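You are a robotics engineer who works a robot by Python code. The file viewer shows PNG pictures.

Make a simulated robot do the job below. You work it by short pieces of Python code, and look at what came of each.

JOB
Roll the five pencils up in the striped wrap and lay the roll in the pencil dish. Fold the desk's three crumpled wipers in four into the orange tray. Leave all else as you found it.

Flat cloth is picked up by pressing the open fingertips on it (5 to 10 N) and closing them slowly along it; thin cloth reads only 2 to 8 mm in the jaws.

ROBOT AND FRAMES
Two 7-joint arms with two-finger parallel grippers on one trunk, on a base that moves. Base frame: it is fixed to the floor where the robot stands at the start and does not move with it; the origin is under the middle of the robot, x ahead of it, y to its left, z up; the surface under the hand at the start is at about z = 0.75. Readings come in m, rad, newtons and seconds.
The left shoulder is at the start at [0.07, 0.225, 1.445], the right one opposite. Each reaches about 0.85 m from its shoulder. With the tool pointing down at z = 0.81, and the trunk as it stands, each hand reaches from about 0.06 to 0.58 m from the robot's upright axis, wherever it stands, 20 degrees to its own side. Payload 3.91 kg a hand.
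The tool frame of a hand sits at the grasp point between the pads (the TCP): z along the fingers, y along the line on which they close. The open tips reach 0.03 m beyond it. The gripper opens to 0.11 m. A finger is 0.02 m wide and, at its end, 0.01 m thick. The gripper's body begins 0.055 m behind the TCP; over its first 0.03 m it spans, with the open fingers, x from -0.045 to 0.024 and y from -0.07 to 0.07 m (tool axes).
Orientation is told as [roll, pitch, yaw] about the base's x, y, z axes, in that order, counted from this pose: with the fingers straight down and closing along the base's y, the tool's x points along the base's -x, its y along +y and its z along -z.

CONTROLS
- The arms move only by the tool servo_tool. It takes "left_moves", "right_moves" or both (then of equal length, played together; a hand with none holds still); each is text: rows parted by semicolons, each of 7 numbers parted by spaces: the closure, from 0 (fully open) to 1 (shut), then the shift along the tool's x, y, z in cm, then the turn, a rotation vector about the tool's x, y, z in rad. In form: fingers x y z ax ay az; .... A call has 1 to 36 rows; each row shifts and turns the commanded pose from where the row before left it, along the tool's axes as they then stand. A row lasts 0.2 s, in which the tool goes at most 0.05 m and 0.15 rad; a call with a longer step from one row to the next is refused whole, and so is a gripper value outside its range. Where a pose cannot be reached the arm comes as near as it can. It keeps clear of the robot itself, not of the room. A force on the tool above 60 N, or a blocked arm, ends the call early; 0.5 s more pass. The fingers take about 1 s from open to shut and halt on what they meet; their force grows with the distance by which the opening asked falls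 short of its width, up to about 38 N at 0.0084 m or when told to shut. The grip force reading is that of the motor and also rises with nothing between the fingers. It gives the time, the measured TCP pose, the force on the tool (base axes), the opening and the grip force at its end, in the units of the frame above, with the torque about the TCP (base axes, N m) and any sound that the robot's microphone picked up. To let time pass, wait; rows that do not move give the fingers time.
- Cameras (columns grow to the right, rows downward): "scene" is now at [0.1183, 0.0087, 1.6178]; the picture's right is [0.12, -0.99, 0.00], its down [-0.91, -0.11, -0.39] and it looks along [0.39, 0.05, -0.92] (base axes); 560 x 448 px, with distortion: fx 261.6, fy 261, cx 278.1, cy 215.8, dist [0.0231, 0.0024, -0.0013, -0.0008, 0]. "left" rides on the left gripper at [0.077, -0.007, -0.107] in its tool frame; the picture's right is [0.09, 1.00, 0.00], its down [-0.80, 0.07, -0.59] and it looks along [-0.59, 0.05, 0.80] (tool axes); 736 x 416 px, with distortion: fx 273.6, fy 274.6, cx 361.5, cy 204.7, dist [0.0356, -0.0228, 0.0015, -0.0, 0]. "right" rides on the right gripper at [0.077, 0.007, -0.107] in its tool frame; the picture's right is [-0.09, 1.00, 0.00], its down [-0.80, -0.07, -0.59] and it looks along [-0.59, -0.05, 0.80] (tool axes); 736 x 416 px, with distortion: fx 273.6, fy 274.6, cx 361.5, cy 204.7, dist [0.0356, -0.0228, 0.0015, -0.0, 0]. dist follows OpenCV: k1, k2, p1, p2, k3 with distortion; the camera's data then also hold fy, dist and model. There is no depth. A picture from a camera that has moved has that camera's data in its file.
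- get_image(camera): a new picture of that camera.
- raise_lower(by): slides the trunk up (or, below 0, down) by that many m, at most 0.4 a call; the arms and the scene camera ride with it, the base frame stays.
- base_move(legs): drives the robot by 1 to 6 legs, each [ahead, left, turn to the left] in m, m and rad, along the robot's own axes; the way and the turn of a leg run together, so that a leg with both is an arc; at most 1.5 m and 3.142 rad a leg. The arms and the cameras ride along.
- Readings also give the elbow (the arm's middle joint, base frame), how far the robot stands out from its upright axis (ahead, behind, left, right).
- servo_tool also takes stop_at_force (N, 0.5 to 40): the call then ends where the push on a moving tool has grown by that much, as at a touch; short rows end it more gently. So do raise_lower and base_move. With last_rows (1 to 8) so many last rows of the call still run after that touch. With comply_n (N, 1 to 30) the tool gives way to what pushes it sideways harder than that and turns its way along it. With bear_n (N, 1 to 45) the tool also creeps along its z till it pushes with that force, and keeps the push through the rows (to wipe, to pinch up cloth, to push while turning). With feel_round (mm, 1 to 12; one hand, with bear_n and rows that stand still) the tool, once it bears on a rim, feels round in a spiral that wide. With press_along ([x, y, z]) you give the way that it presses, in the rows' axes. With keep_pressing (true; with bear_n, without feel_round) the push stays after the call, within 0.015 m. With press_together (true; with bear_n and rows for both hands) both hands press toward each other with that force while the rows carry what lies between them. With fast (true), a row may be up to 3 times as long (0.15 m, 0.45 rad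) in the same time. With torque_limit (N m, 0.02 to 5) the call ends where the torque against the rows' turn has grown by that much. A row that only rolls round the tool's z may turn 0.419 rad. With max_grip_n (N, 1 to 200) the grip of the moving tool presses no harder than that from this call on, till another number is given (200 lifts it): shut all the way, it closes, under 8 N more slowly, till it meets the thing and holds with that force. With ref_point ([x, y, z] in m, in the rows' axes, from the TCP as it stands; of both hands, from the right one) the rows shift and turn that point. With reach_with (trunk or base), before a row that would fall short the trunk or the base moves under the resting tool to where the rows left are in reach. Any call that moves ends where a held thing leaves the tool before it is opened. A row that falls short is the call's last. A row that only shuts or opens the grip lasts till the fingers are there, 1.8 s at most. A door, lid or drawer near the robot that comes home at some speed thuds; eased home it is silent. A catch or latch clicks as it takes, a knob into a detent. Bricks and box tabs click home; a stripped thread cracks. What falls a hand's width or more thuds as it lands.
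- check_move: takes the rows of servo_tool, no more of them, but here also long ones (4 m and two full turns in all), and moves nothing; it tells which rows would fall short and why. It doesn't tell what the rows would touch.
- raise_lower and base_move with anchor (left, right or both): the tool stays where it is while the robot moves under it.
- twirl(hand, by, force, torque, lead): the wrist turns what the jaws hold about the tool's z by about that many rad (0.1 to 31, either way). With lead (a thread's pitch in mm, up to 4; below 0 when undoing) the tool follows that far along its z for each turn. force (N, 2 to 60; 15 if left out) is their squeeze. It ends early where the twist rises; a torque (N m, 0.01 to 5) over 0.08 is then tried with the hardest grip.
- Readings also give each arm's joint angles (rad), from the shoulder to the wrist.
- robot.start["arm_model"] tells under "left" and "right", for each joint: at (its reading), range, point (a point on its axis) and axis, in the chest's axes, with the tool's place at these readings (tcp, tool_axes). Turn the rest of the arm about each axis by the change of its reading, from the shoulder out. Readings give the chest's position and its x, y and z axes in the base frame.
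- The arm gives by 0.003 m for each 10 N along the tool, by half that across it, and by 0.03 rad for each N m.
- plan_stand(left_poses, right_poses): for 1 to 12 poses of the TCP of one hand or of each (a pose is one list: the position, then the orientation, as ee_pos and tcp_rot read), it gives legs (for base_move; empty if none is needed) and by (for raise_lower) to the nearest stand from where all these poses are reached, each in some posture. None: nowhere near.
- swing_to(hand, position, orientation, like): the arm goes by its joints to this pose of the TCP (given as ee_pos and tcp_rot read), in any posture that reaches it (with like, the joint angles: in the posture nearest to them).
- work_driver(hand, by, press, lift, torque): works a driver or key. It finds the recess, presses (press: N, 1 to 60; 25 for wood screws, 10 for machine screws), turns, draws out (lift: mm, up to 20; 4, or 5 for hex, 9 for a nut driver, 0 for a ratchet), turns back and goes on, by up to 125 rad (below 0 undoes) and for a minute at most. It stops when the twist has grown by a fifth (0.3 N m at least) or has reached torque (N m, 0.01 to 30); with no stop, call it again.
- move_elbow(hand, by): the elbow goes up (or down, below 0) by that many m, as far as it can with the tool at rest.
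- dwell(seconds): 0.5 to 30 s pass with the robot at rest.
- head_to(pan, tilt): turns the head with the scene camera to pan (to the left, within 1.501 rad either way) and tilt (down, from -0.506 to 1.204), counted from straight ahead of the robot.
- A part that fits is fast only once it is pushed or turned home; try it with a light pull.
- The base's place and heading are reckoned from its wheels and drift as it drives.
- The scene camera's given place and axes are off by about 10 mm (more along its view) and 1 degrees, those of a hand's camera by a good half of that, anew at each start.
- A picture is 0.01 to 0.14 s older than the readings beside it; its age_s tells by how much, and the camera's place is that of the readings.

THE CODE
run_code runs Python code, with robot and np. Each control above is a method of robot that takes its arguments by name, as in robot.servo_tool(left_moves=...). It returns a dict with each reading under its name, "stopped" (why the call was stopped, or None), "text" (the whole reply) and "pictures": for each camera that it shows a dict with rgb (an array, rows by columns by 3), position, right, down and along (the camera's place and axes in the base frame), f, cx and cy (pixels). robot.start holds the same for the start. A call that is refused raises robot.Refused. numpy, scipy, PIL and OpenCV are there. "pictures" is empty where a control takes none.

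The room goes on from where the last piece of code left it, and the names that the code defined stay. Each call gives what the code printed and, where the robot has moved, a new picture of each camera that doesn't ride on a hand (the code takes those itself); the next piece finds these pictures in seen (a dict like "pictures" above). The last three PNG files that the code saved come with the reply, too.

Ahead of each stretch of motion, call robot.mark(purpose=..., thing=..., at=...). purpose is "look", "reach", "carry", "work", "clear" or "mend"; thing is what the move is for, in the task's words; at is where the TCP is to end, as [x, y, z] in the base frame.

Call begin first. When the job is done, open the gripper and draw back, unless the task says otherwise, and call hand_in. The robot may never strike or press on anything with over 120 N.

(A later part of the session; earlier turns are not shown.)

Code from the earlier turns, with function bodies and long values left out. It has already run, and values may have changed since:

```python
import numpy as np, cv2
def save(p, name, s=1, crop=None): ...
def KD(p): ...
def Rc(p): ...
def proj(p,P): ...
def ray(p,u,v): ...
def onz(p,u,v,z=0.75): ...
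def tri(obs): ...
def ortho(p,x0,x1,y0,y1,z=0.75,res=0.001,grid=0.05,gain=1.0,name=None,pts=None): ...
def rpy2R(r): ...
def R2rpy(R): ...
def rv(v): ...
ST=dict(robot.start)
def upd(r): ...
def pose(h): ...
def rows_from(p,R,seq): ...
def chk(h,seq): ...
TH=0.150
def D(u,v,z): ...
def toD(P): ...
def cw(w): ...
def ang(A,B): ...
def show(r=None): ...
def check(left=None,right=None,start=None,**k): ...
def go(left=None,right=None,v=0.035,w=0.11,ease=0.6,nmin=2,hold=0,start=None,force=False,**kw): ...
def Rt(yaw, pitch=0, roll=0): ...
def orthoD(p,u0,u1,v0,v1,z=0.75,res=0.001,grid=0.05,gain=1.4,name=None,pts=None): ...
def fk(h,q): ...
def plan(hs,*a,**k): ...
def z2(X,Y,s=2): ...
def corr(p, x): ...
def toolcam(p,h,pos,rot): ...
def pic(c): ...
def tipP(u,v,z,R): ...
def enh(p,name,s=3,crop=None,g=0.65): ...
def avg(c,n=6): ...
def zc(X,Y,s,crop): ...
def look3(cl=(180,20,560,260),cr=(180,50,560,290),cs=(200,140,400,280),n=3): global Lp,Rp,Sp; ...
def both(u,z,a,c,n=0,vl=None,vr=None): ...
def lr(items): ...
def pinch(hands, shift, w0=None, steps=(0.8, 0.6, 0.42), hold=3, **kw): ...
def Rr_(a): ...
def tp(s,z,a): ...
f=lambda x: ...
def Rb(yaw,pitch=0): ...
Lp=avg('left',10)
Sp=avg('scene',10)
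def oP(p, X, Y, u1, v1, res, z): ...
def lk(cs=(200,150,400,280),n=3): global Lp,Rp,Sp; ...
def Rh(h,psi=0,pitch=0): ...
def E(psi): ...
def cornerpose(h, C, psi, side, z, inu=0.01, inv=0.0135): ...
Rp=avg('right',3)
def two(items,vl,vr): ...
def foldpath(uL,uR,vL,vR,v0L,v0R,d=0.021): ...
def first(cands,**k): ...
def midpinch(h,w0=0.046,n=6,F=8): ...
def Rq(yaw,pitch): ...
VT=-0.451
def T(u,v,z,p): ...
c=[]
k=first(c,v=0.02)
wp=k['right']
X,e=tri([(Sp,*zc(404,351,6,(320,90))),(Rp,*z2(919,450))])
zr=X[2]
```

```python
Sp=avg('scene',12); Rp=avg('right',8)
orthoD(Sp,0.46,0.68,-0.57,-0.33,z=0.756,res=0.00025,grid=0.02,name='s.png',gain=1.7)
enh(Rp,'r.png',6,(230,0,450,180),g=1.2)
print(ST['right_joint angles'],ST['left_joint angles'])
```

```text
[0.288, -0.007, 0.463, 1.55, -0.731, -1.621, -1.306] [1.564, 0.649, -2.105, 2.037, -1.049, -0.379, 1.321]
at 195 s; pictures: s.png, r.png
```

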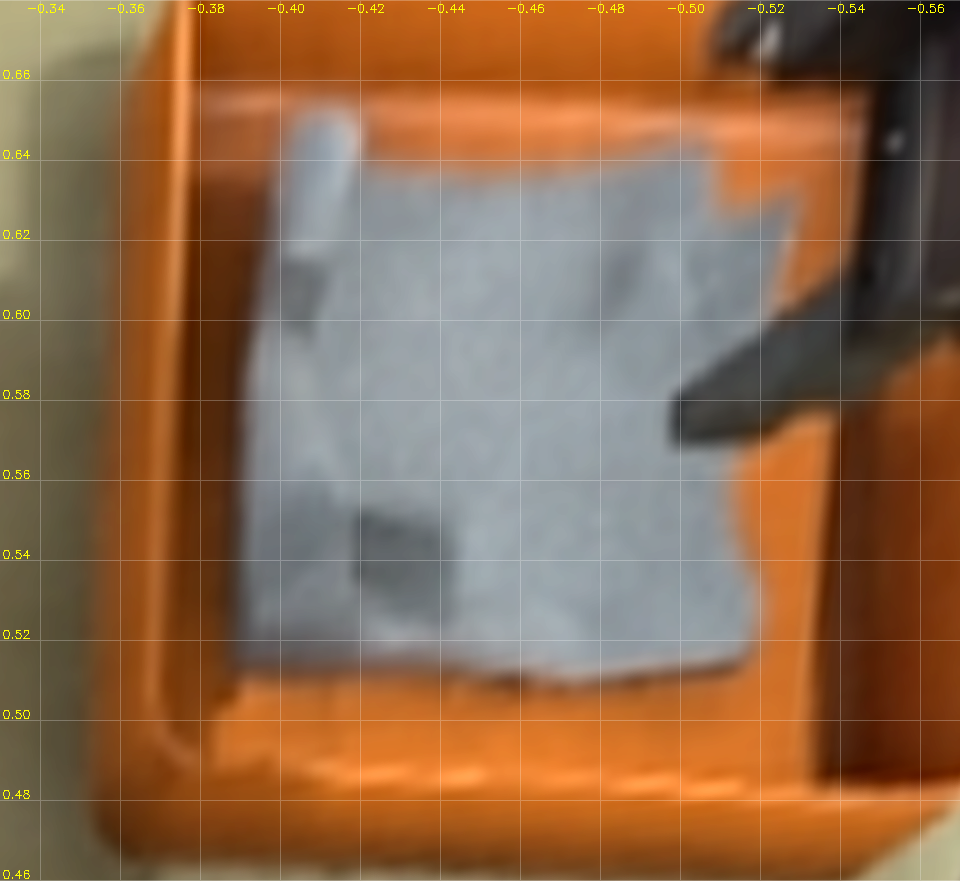

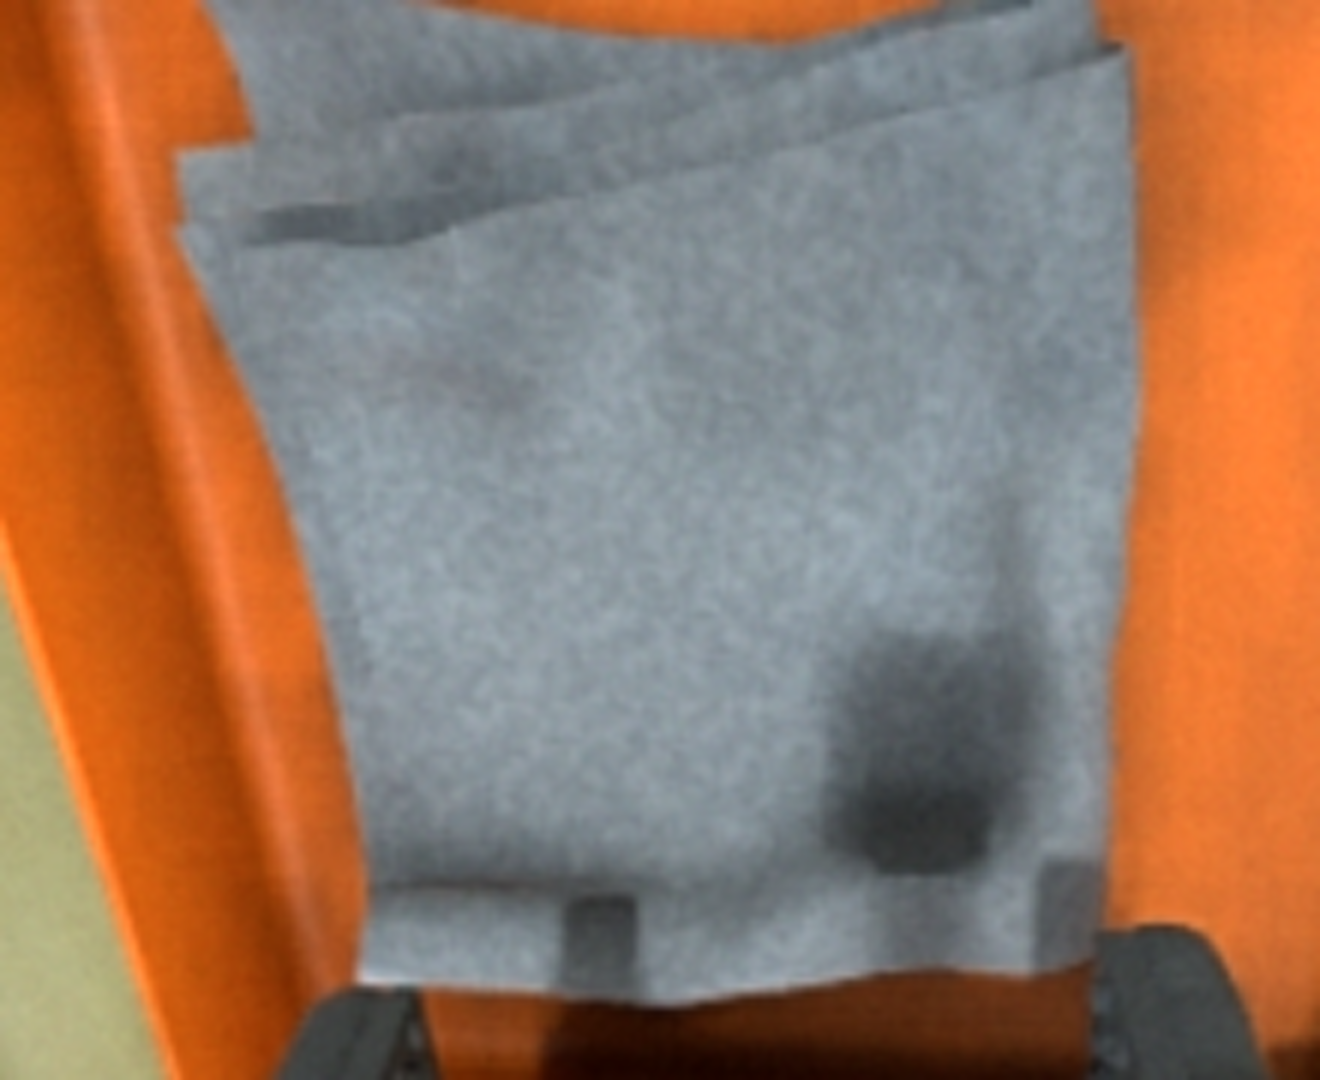

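```python
def rob():
    x,y,h=ST['robot x, y, heading']; return toD([x,y,0])[:2],h
print(rob())
o_,h_=rob()
robot.mark(purpose='reach',thing='yellow wiper',at=list(D(0.30,0.36,0.905)))
k=first([dict(right=[(D(o_[0]+0.375,o_[1]+dv,0.905),Rt(90,-8),cw(0.05))]) for dv in(-0.07,-0.1,-0.145)],v=0.03)
go(**k,v=0.032)
res=upd(robot.move_elbow(hand='left',by=-0.25)); show(res); print(ST['left_joint angles'],ST['left_elbow'])
def drive(u,v):
    x,y,h=ST['robot x, y, heading']; d=D(u,v,0)-[x,y,0]; dh=TH-h; d=rv([0,0,-(h+dh/2)])@d
    res=upd(robot.base_move(legs=[[float(d[0]),float(d[1]),float(dh)]])); show(res); print(rob())
drive(-0.07,0.41)
lk(cs=(200,130,400,290)); enh(Lp,'l.png',2,g=0.85); enh(Rp,'r.png',2,g=0.85)
```

```text
(array([-0.0077, -0.102 ]), 0.143)
candidate 0 [11 rows] every row is in reach
t 197.7 L uvz [0.3745 0.0379 0.9047] rpy [ 0.14  0.   -1.42] F [-0.8, 0.2, 0.2] w 0.0495 g 0.0 | R uvz [ 0.3661 -0.1732  0.9059] rpy [-0.14  0.    1.72] F [1.4, -1.0, 1.7] w 0.0505 g 0.1
  >> ["right joints allow a turn about the tool's z of: [0.175, -1.047]", 'stops so far: 1']
t 199.1 L uvz [0.3743 0.0385 0.9047] rpy [ 0.14  0.   -1.42] F [1.0, 0.0, 1.0] w 0.0495 g 0.0 | R uvz [ 0.366  -0.1724  0.9057] rpy [-0.14  0.    1.72] F [-0.7, 0.3, 2.2] w 0.0505 g 0.0
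  >> ['left hand out of reach, approached as far as the arm can: row 1', 'stops so far: 1']
[0.97, 0.752, -1.396, 1.976, -1.445, -0.625, 1.138] [0.207, 0.349, 1.185]
t 202.5 L uvz [0.3088 0.5491 0.905 ] rpy [ 0.14  0.   -1.41] F [-0.6, -0.2, 0.3] w 0.0495 g 0.1 | R uvz [0.3023 0.3386 0.9052] rpy [-0.14  0.    1.73] F [1.0, -0.3, 0.8] w 0.0505 g 0.1
  >> ['stops so far: 1']
(array([-0.0716,  0.4074]), 0.153)
at 203 s; pictures: scene, s.png, l.png, r.png
```

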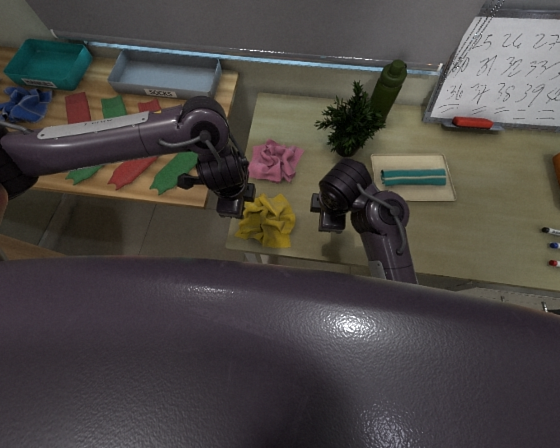

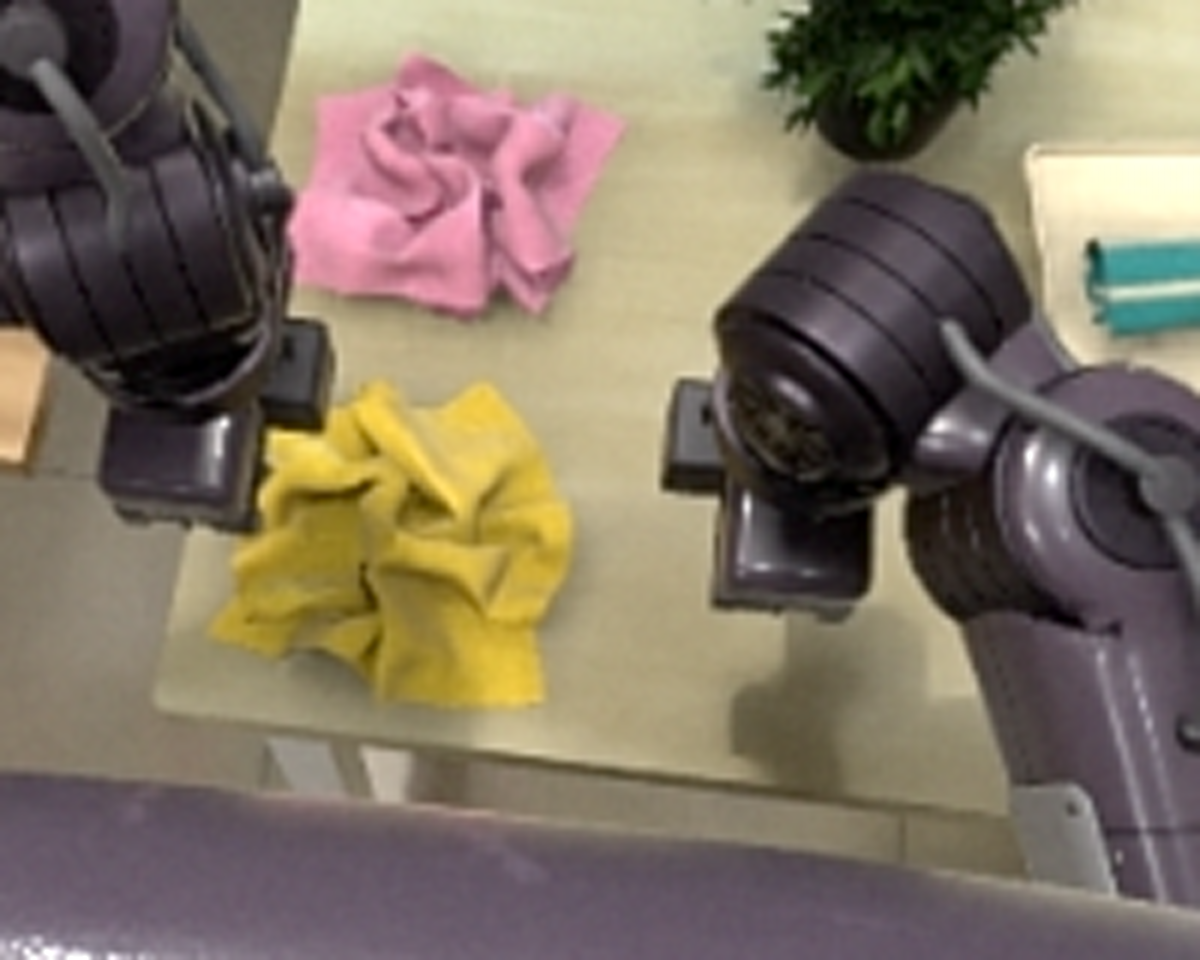

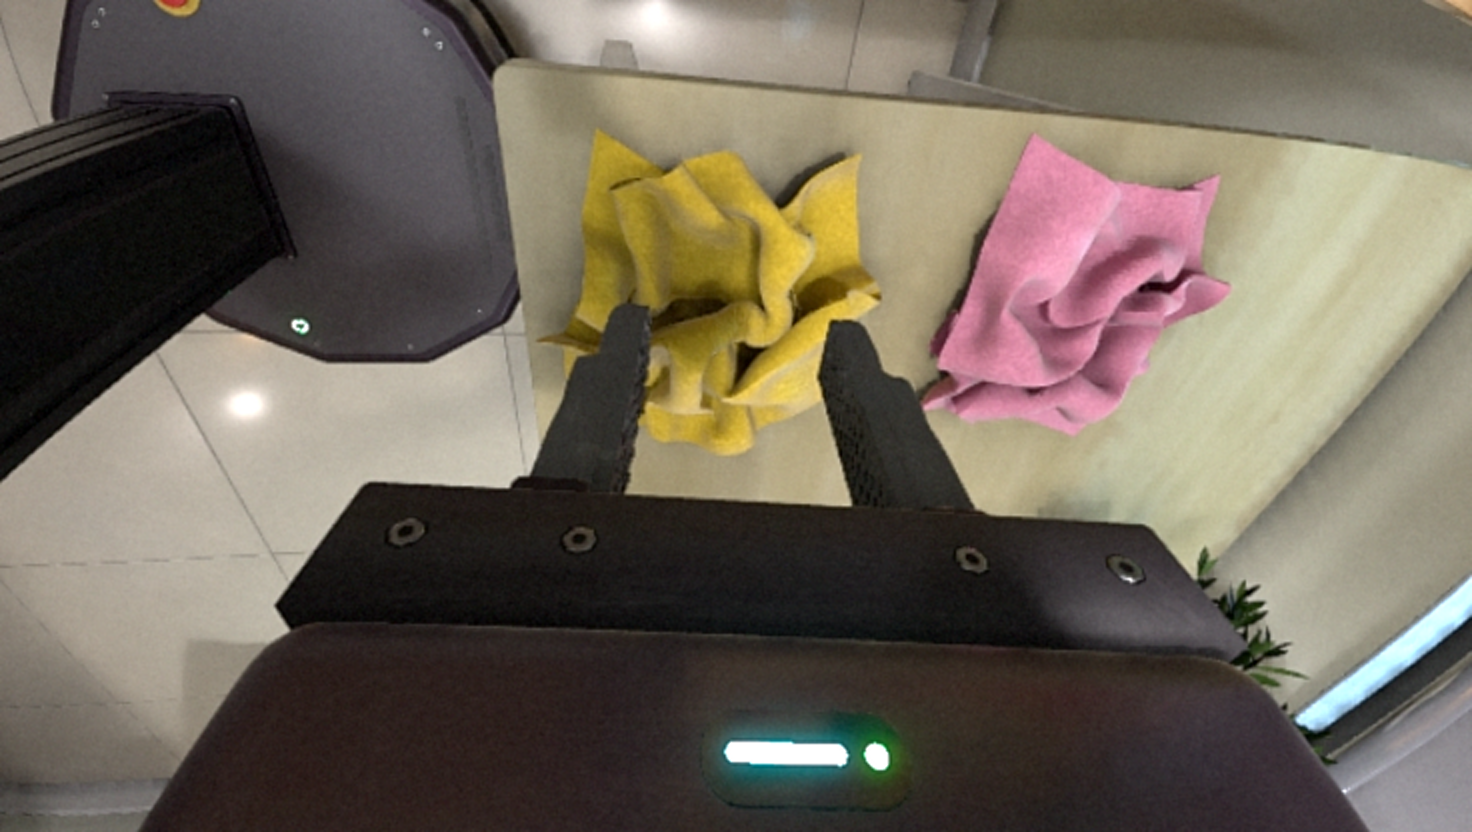

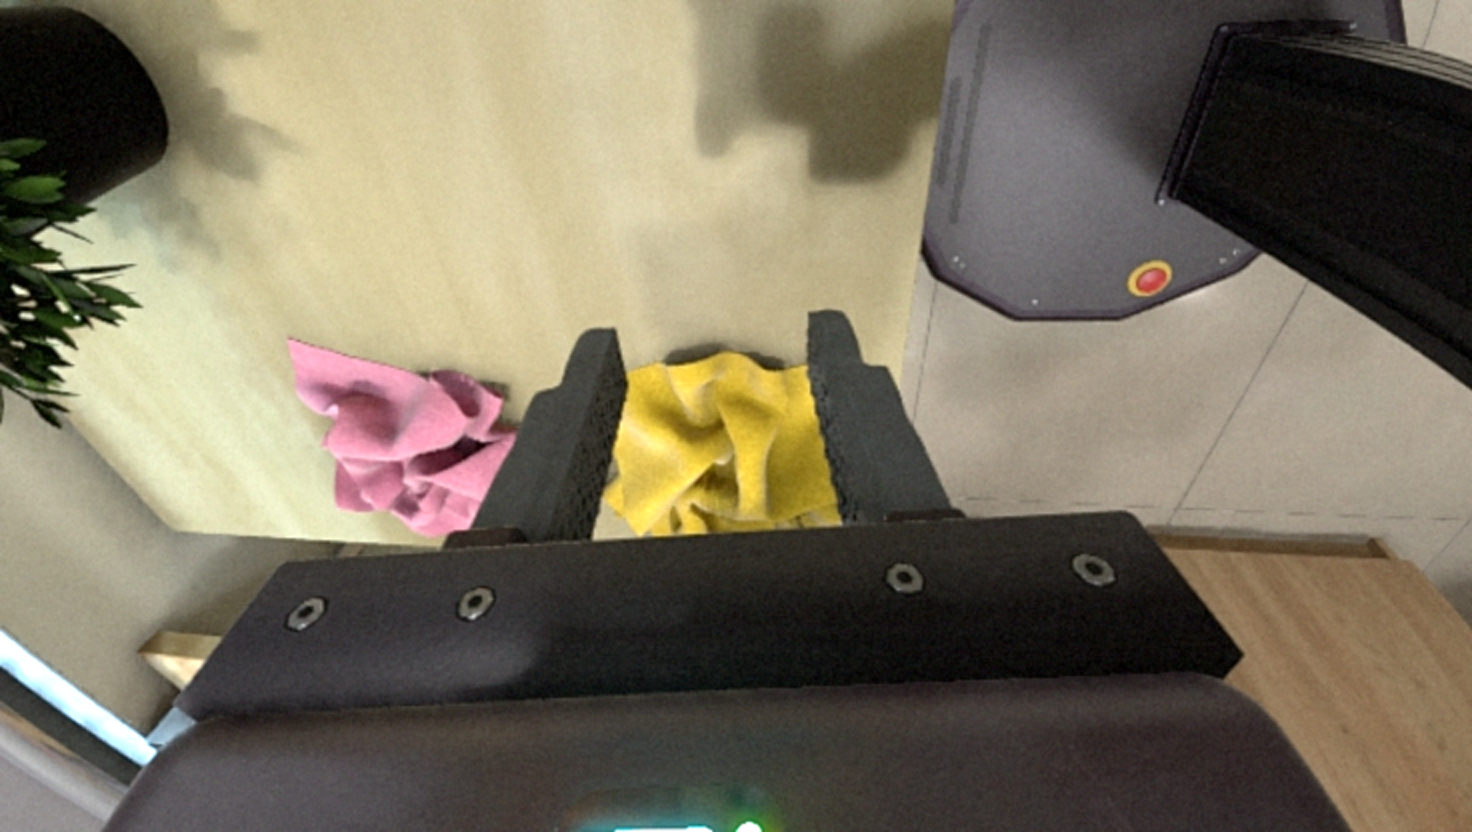

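```python
Lp=avg('left',8);Sp=avg('scene',10)
enh(Lp,'l.png',7,(260,50,460,240),g=1.2)
orthoD(Sp,0.22,0.44,0.38,0.63,z=0.753,res=0.00025,grid=0.02,name='s.png',gain=1.6)
orthoD(Lp,0.22,0.44,0.38,0.63,z=0.753,res=0.00025,grid=0.02,name='r.png',gain=1.6)
```

```text
at 203 s; pictures: l.png, s.png, r.png
```

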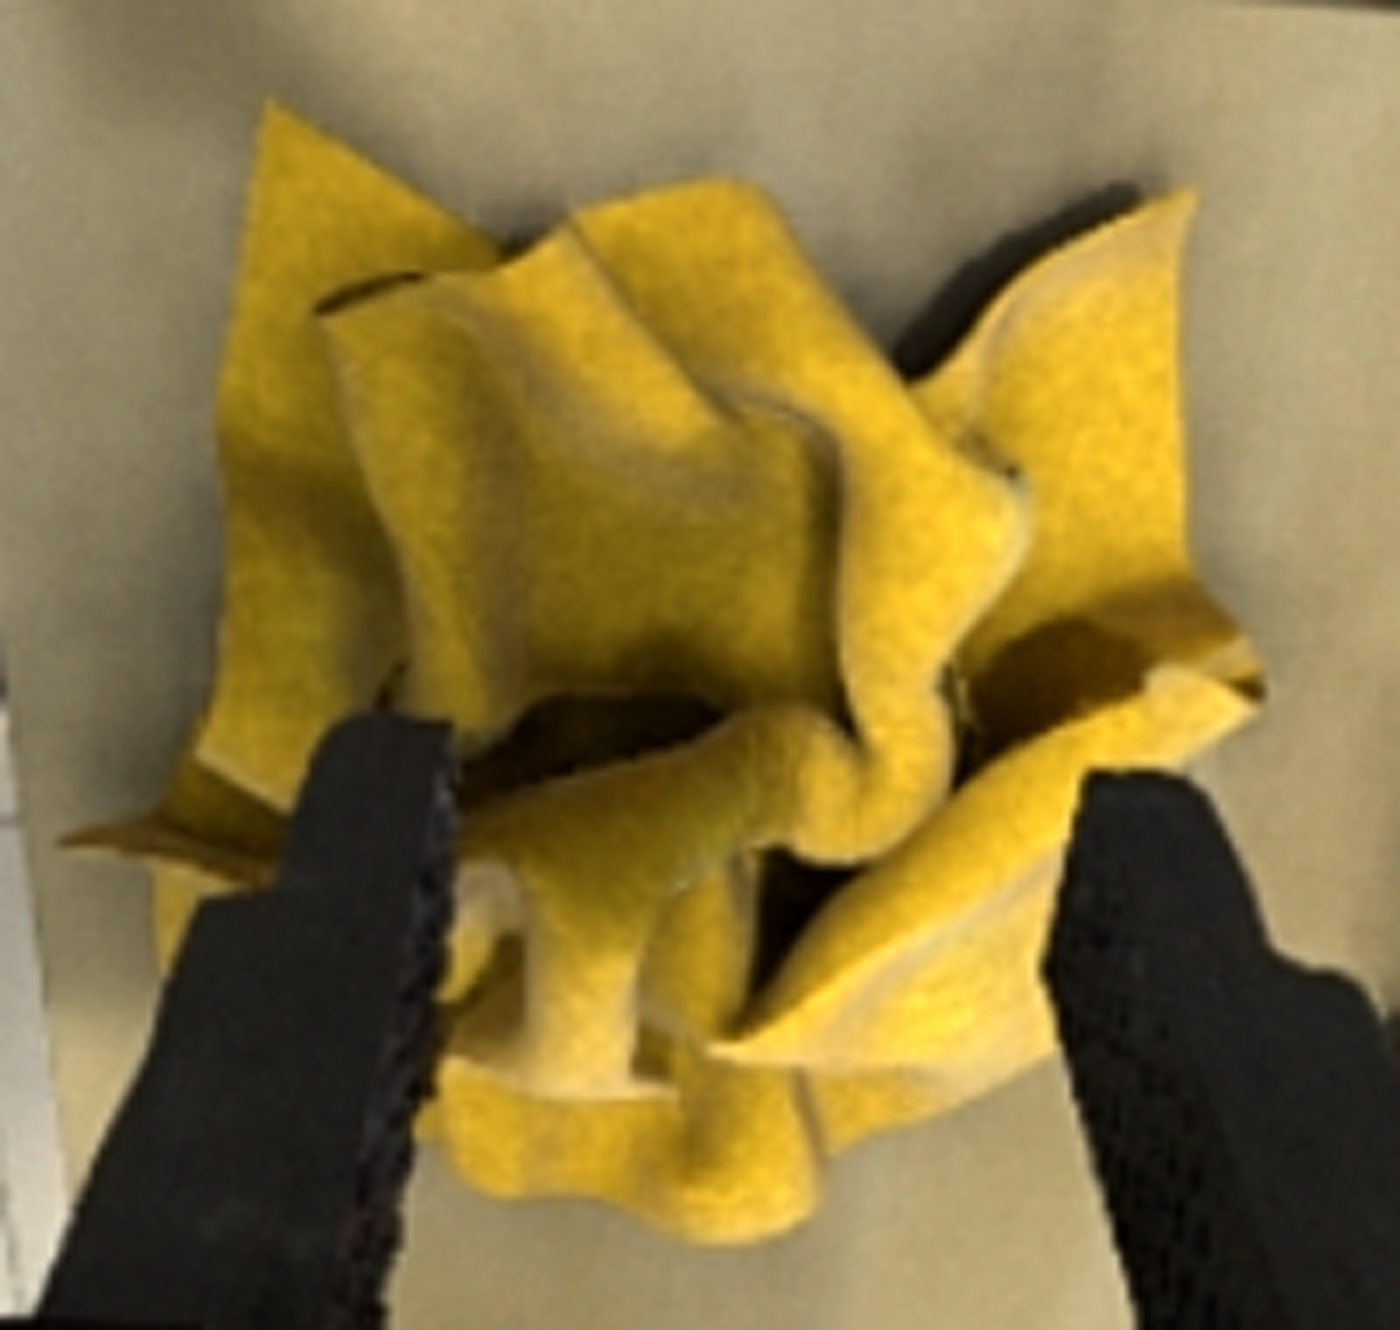

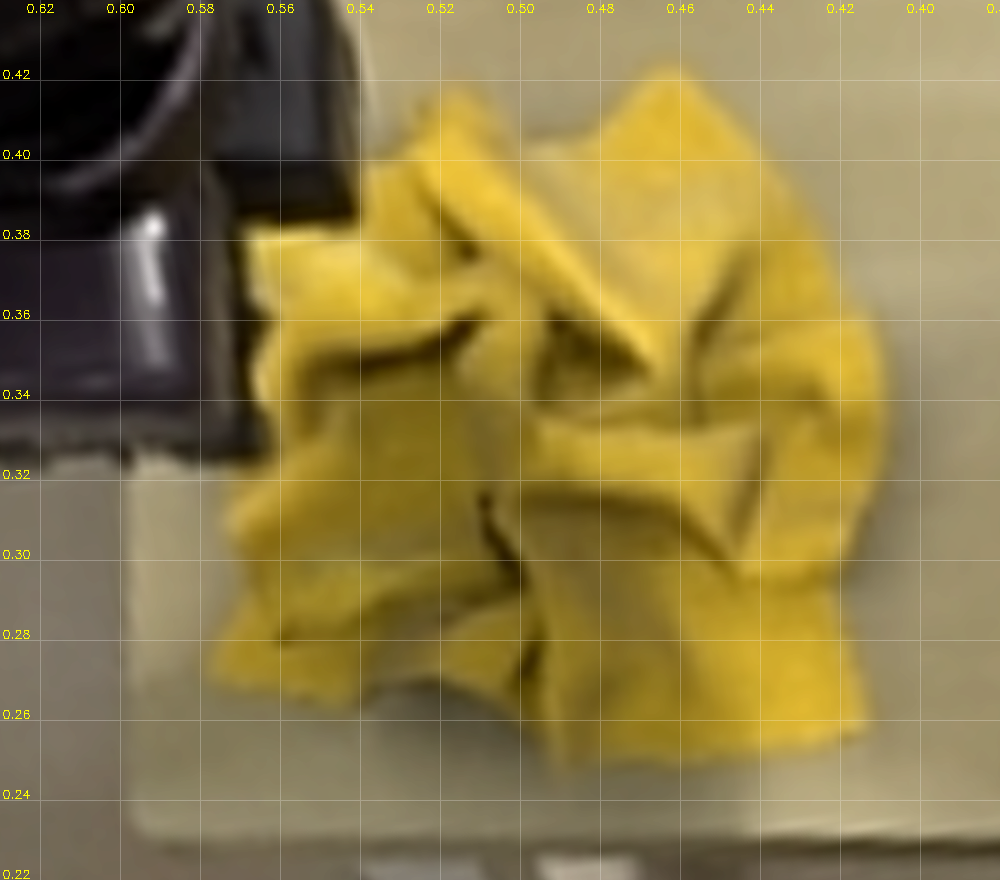

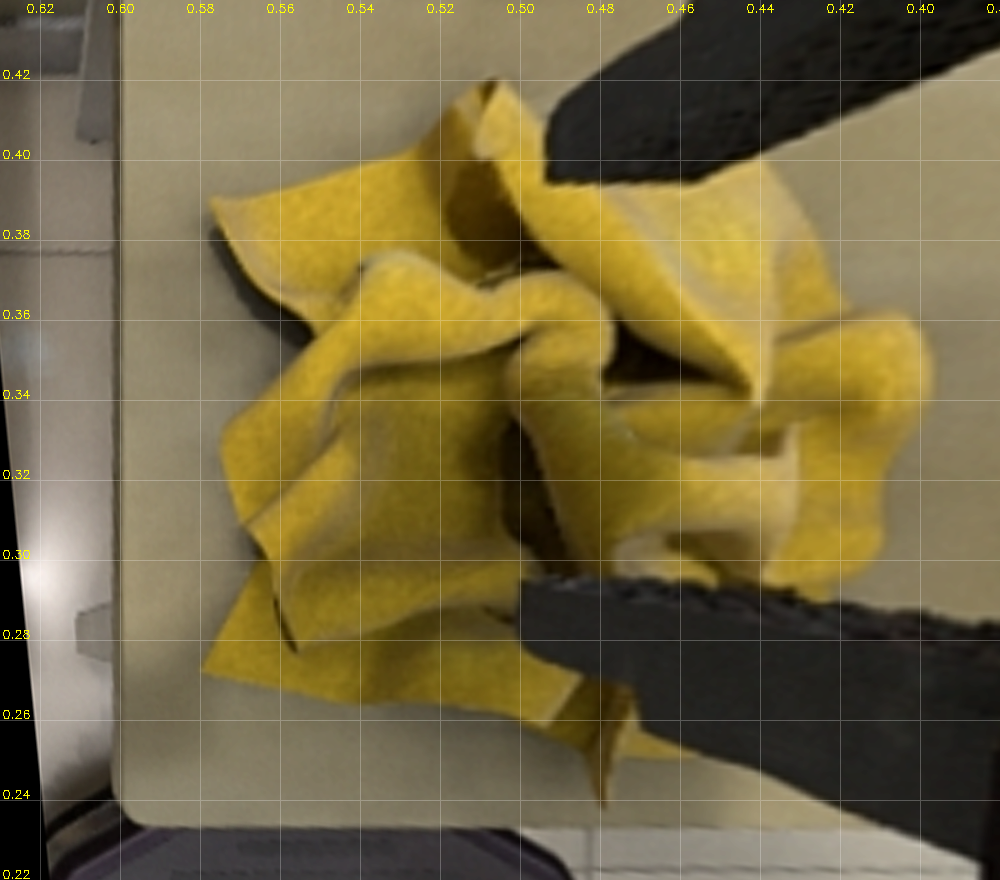

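```python
P,R=cornerpose('left',(0.390,0.576),11,-1,0.749,inu=0.008,inv=0.016)
Pr,Rr=cornerpose('right',(0.423,0.462),42,-1,0.749)
k=first([dict(left=[(P+[0,0,0.035],R,cw(0.027))],right=[(Pr+D(-0.015,dv,0.075),Rh('right',30,0),cw(0.031))]) for dv in(-0.05,-0.065,-0.08)],v=0.025)
robot.mark(purpose='reach',thing='yellow wiper',at=list(P))
go(**k,v=0.025)
lk(cs=(200,130,400,290)); print(ST['left_joint angles'],ST['left_elbow'])
orthoD(Lp,0.30,0.45,0.44,0.63,z=0.753,res=0.0002,grid=0.02,name='s.png',gain=1.6,pts=[toD(P+R@np.array([x,y,0.03])) for y in(-0.0135,0.0135,-0.0235,0.0235) for x in(0.01,-0.01)])
```

```text
candidate 0 [6 rows] every row is in reach
t 205.6 L uvz [0.3863 0.5603 0.8136] rpy [-0.03 -0.   -1.23] F [0.6, -0.9, 0.4] w 0.0264 g 0.0 | R uvz [0.3924 0.4175 0.8542] rpy [0.   0.   2.24] F [0.3, -0.8, 0.3] w 0.0327 g 0.0
  >> ["left joints allow a turn about the tool's z of: [4.363, -2.269]", "right joints allow a turn about the tool's z of: [1.396, 0.0]", 'stops so far: 1']
[1.072, 0.545, -1.613, 1.37, -1.194, -0.326, 0.955] [0.111, 0.799, 1.186]
at 206 s; pictures: scene, l.png, r.png, s.png
```

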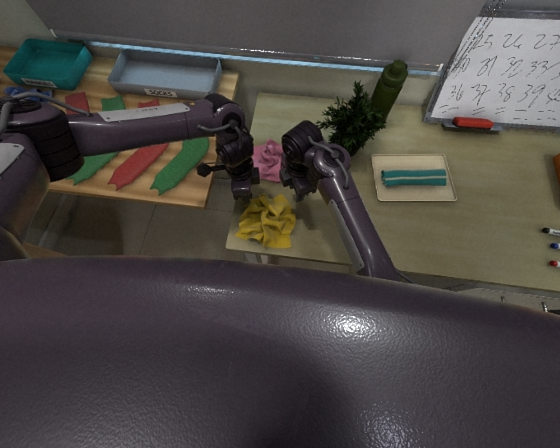

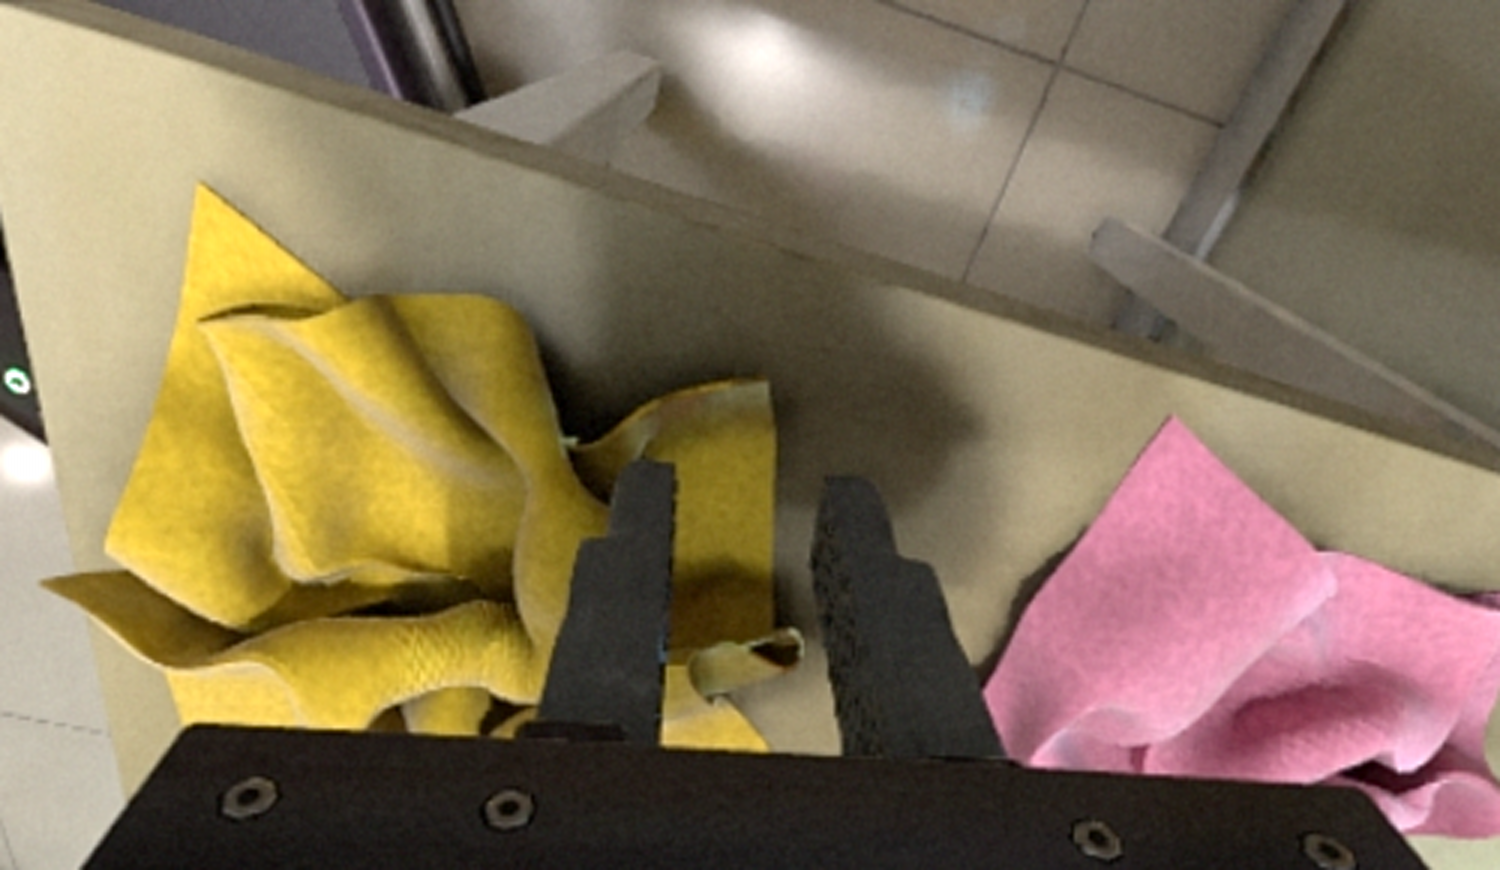

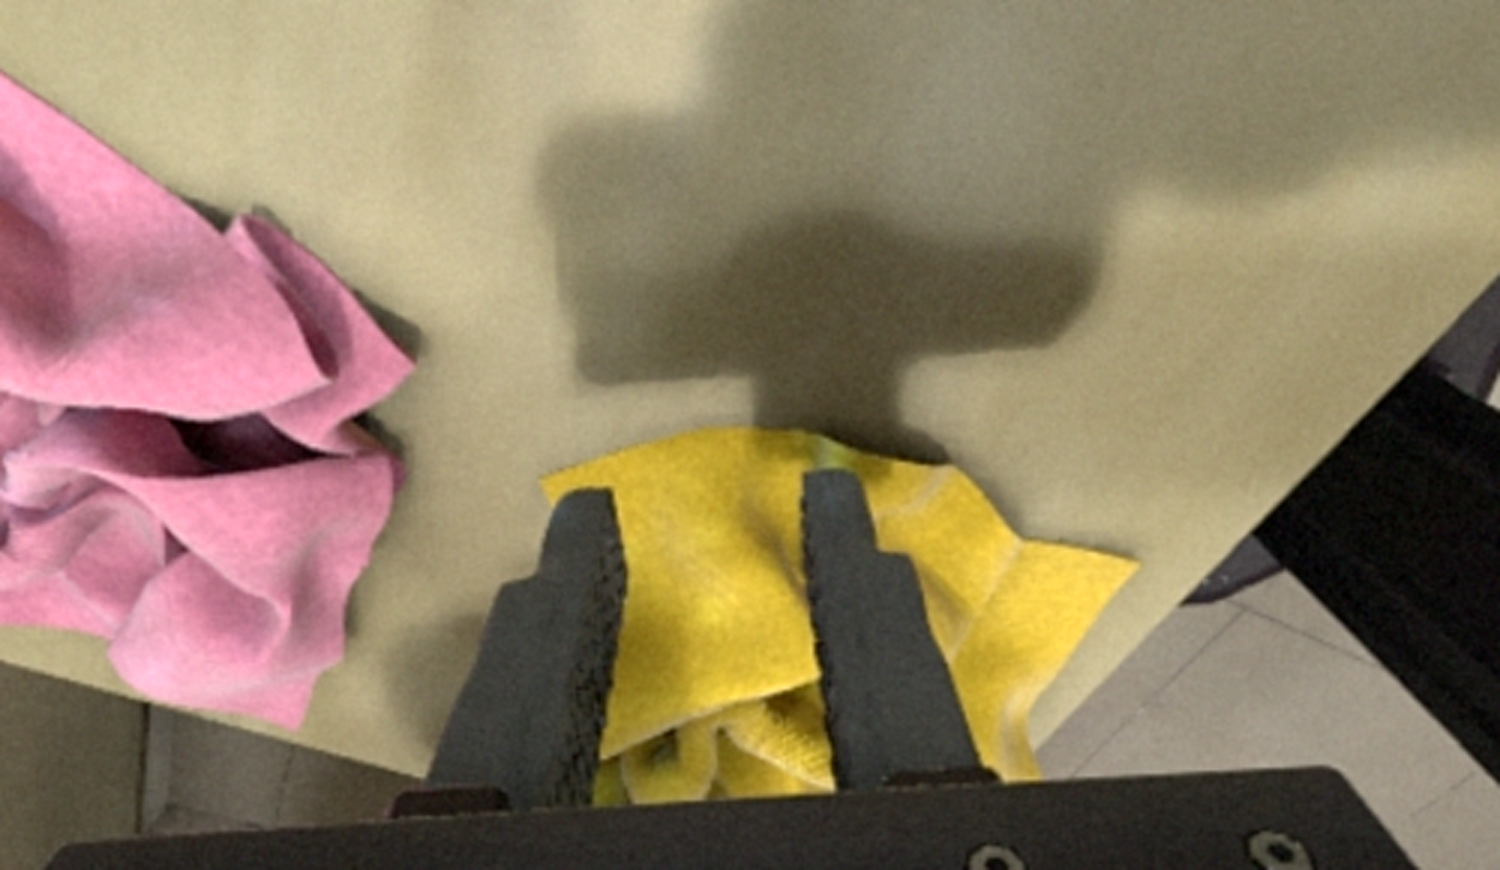

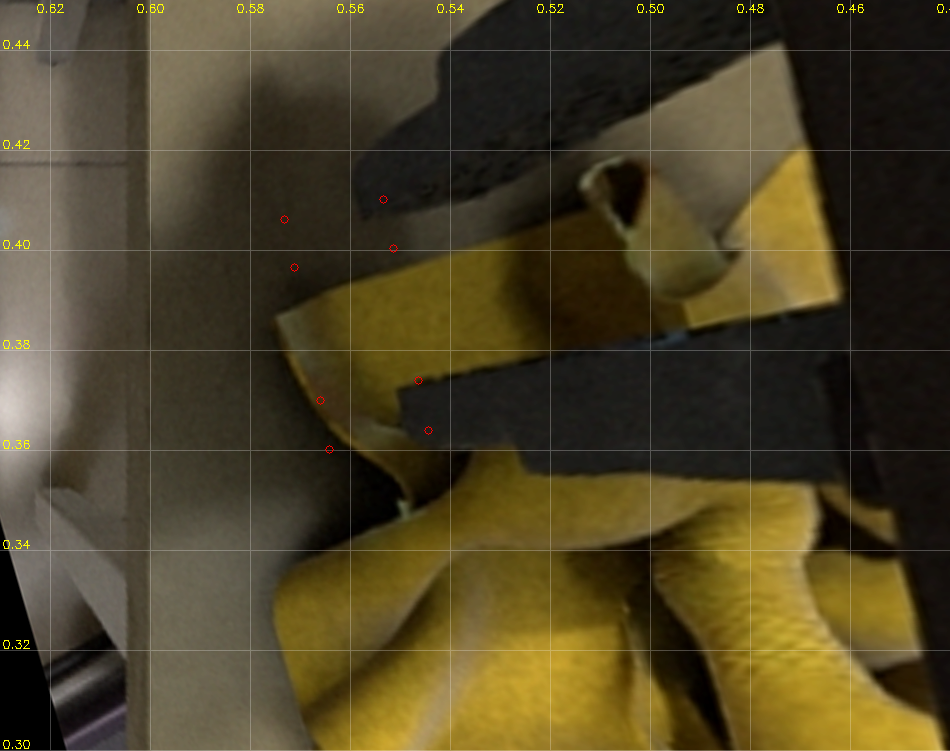

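```python
lk()
```

```text
at 206 s; pictures: l.png, r.png, s.png
```

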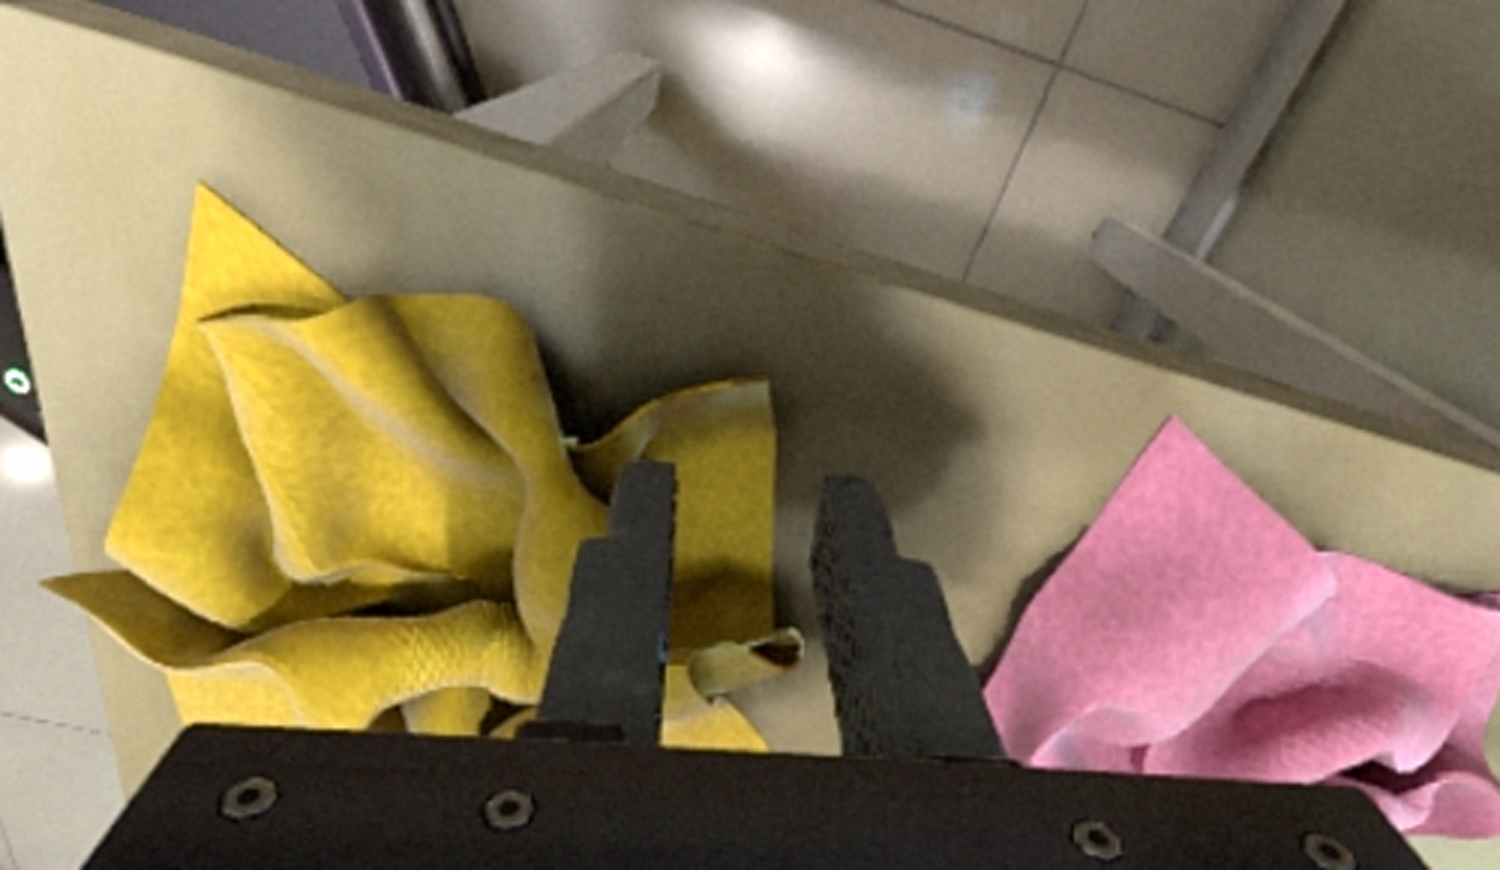

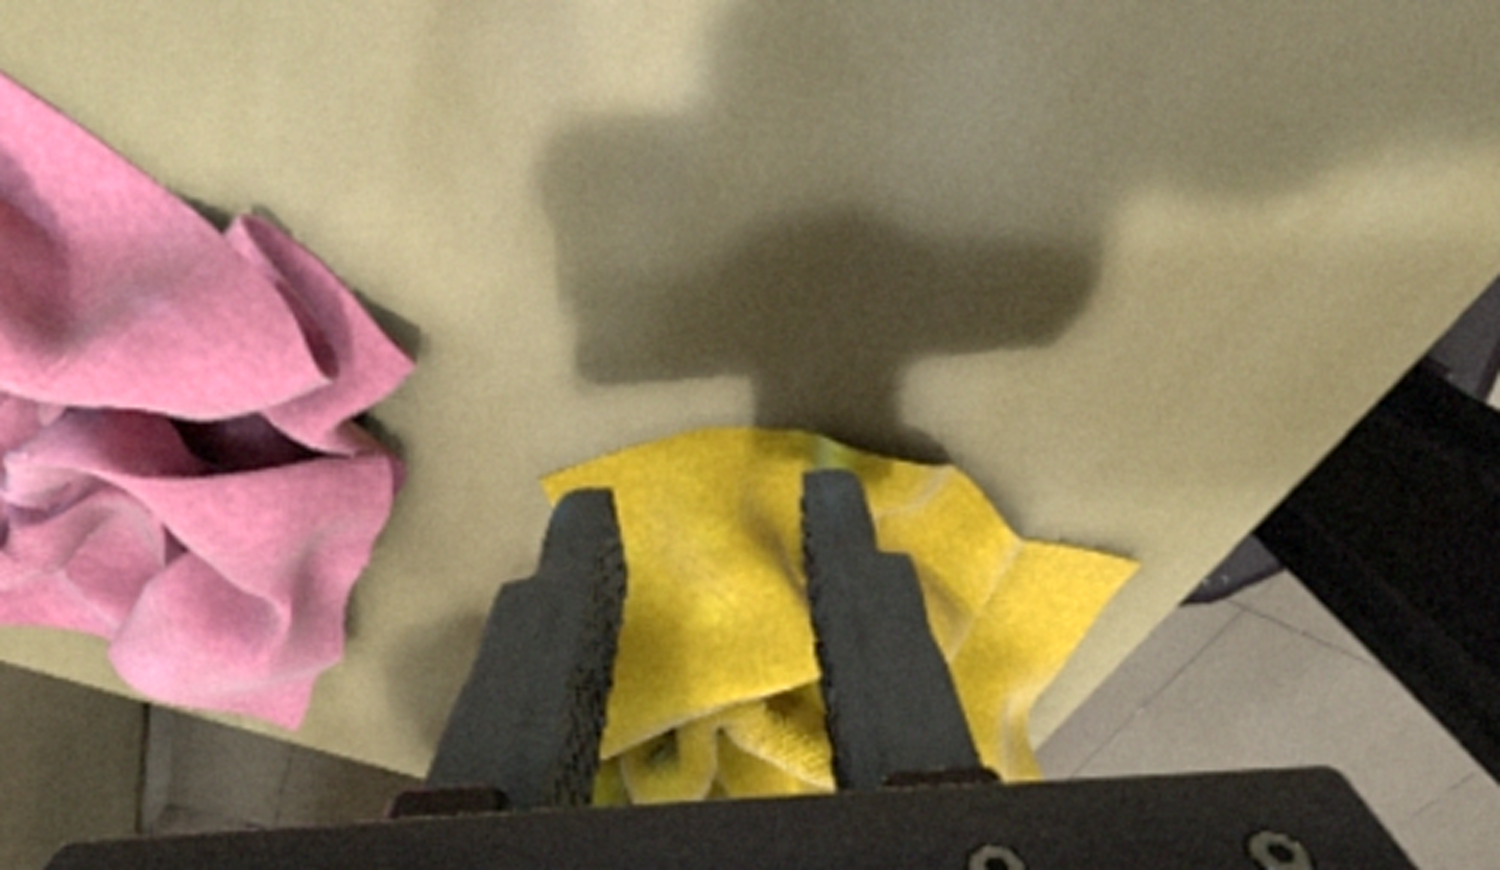

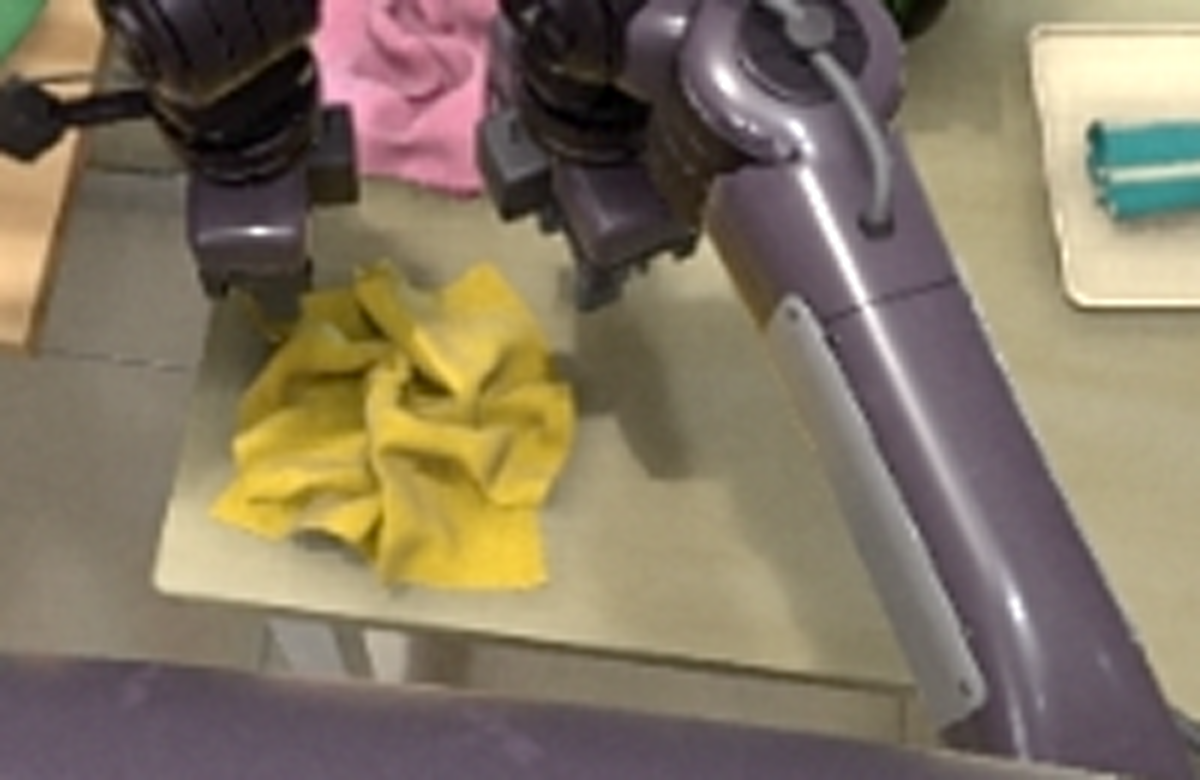

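```python
def foot(P,R,w):
    tip=P+0.03*R[:,2]; pts=[]
    for sy in(-1,1):
        for d in(w/2,w/2+0.01):
            for sx in(-1,1):
                pts.append(toD(tip+sy*d*R[:,1]+sx*0.01*R[:,0])[:2])
    return pts
P,R=cornerpose('left',(0.388,0.575),12,-1,0.749,inu=0.008,inv=0.016)
print(toD(P))
orthoD(Lp,0.31,0.45,0.49,0.61,z=0.751,res=0.00015,grid=0.02,gain=1.6,name='o.png',pts=foot(P,R,0.027));
```

```text
[0.3845 0.5579 0.779 ]
at 206 s; pictures: o.png
```

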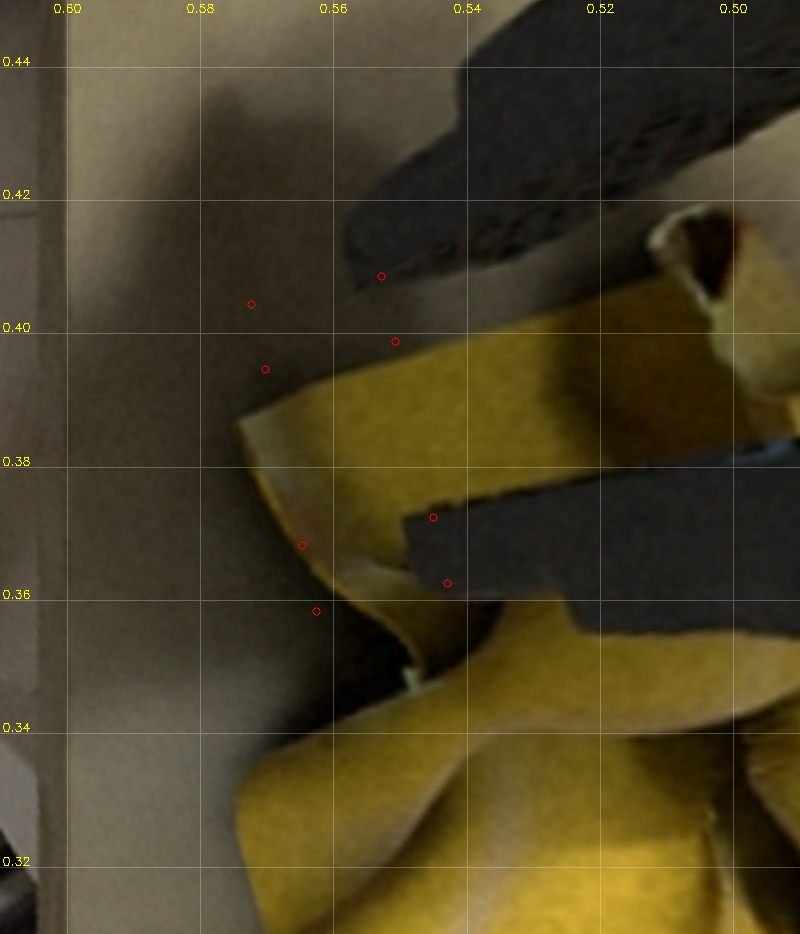

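```python
P,R=cornerpose('left',(0.3885,0.576),12,-1,0.749,inu=0.008,inv=0.016)
robot.mark(purpose='reach',thing='yellow wiper',at=[float(x) for x in P])
go(left=[(P,R,None)],v=0.008,ease=0.9,hold=2)
lk()
```

```text
t 207.0 L uvz [0.3851 0.5598 0.7808] rpy [-0.04 -0.   -1.21] F [-0.7, 1.1, 6.1] w 0.0264 g 0.1 | R uvz [0.3919 0.4175 0.8542] rpy [0.   0.   2.24] F [0.3, -0.8, 0.2] w 0.0327 g 0.1
  >> ["left joints allow a turn about the tool's z of: [4.363, -5.061]", 'stops so far: 1']
at 207 s; pictures: scene, l.png, r.png, s.png
```

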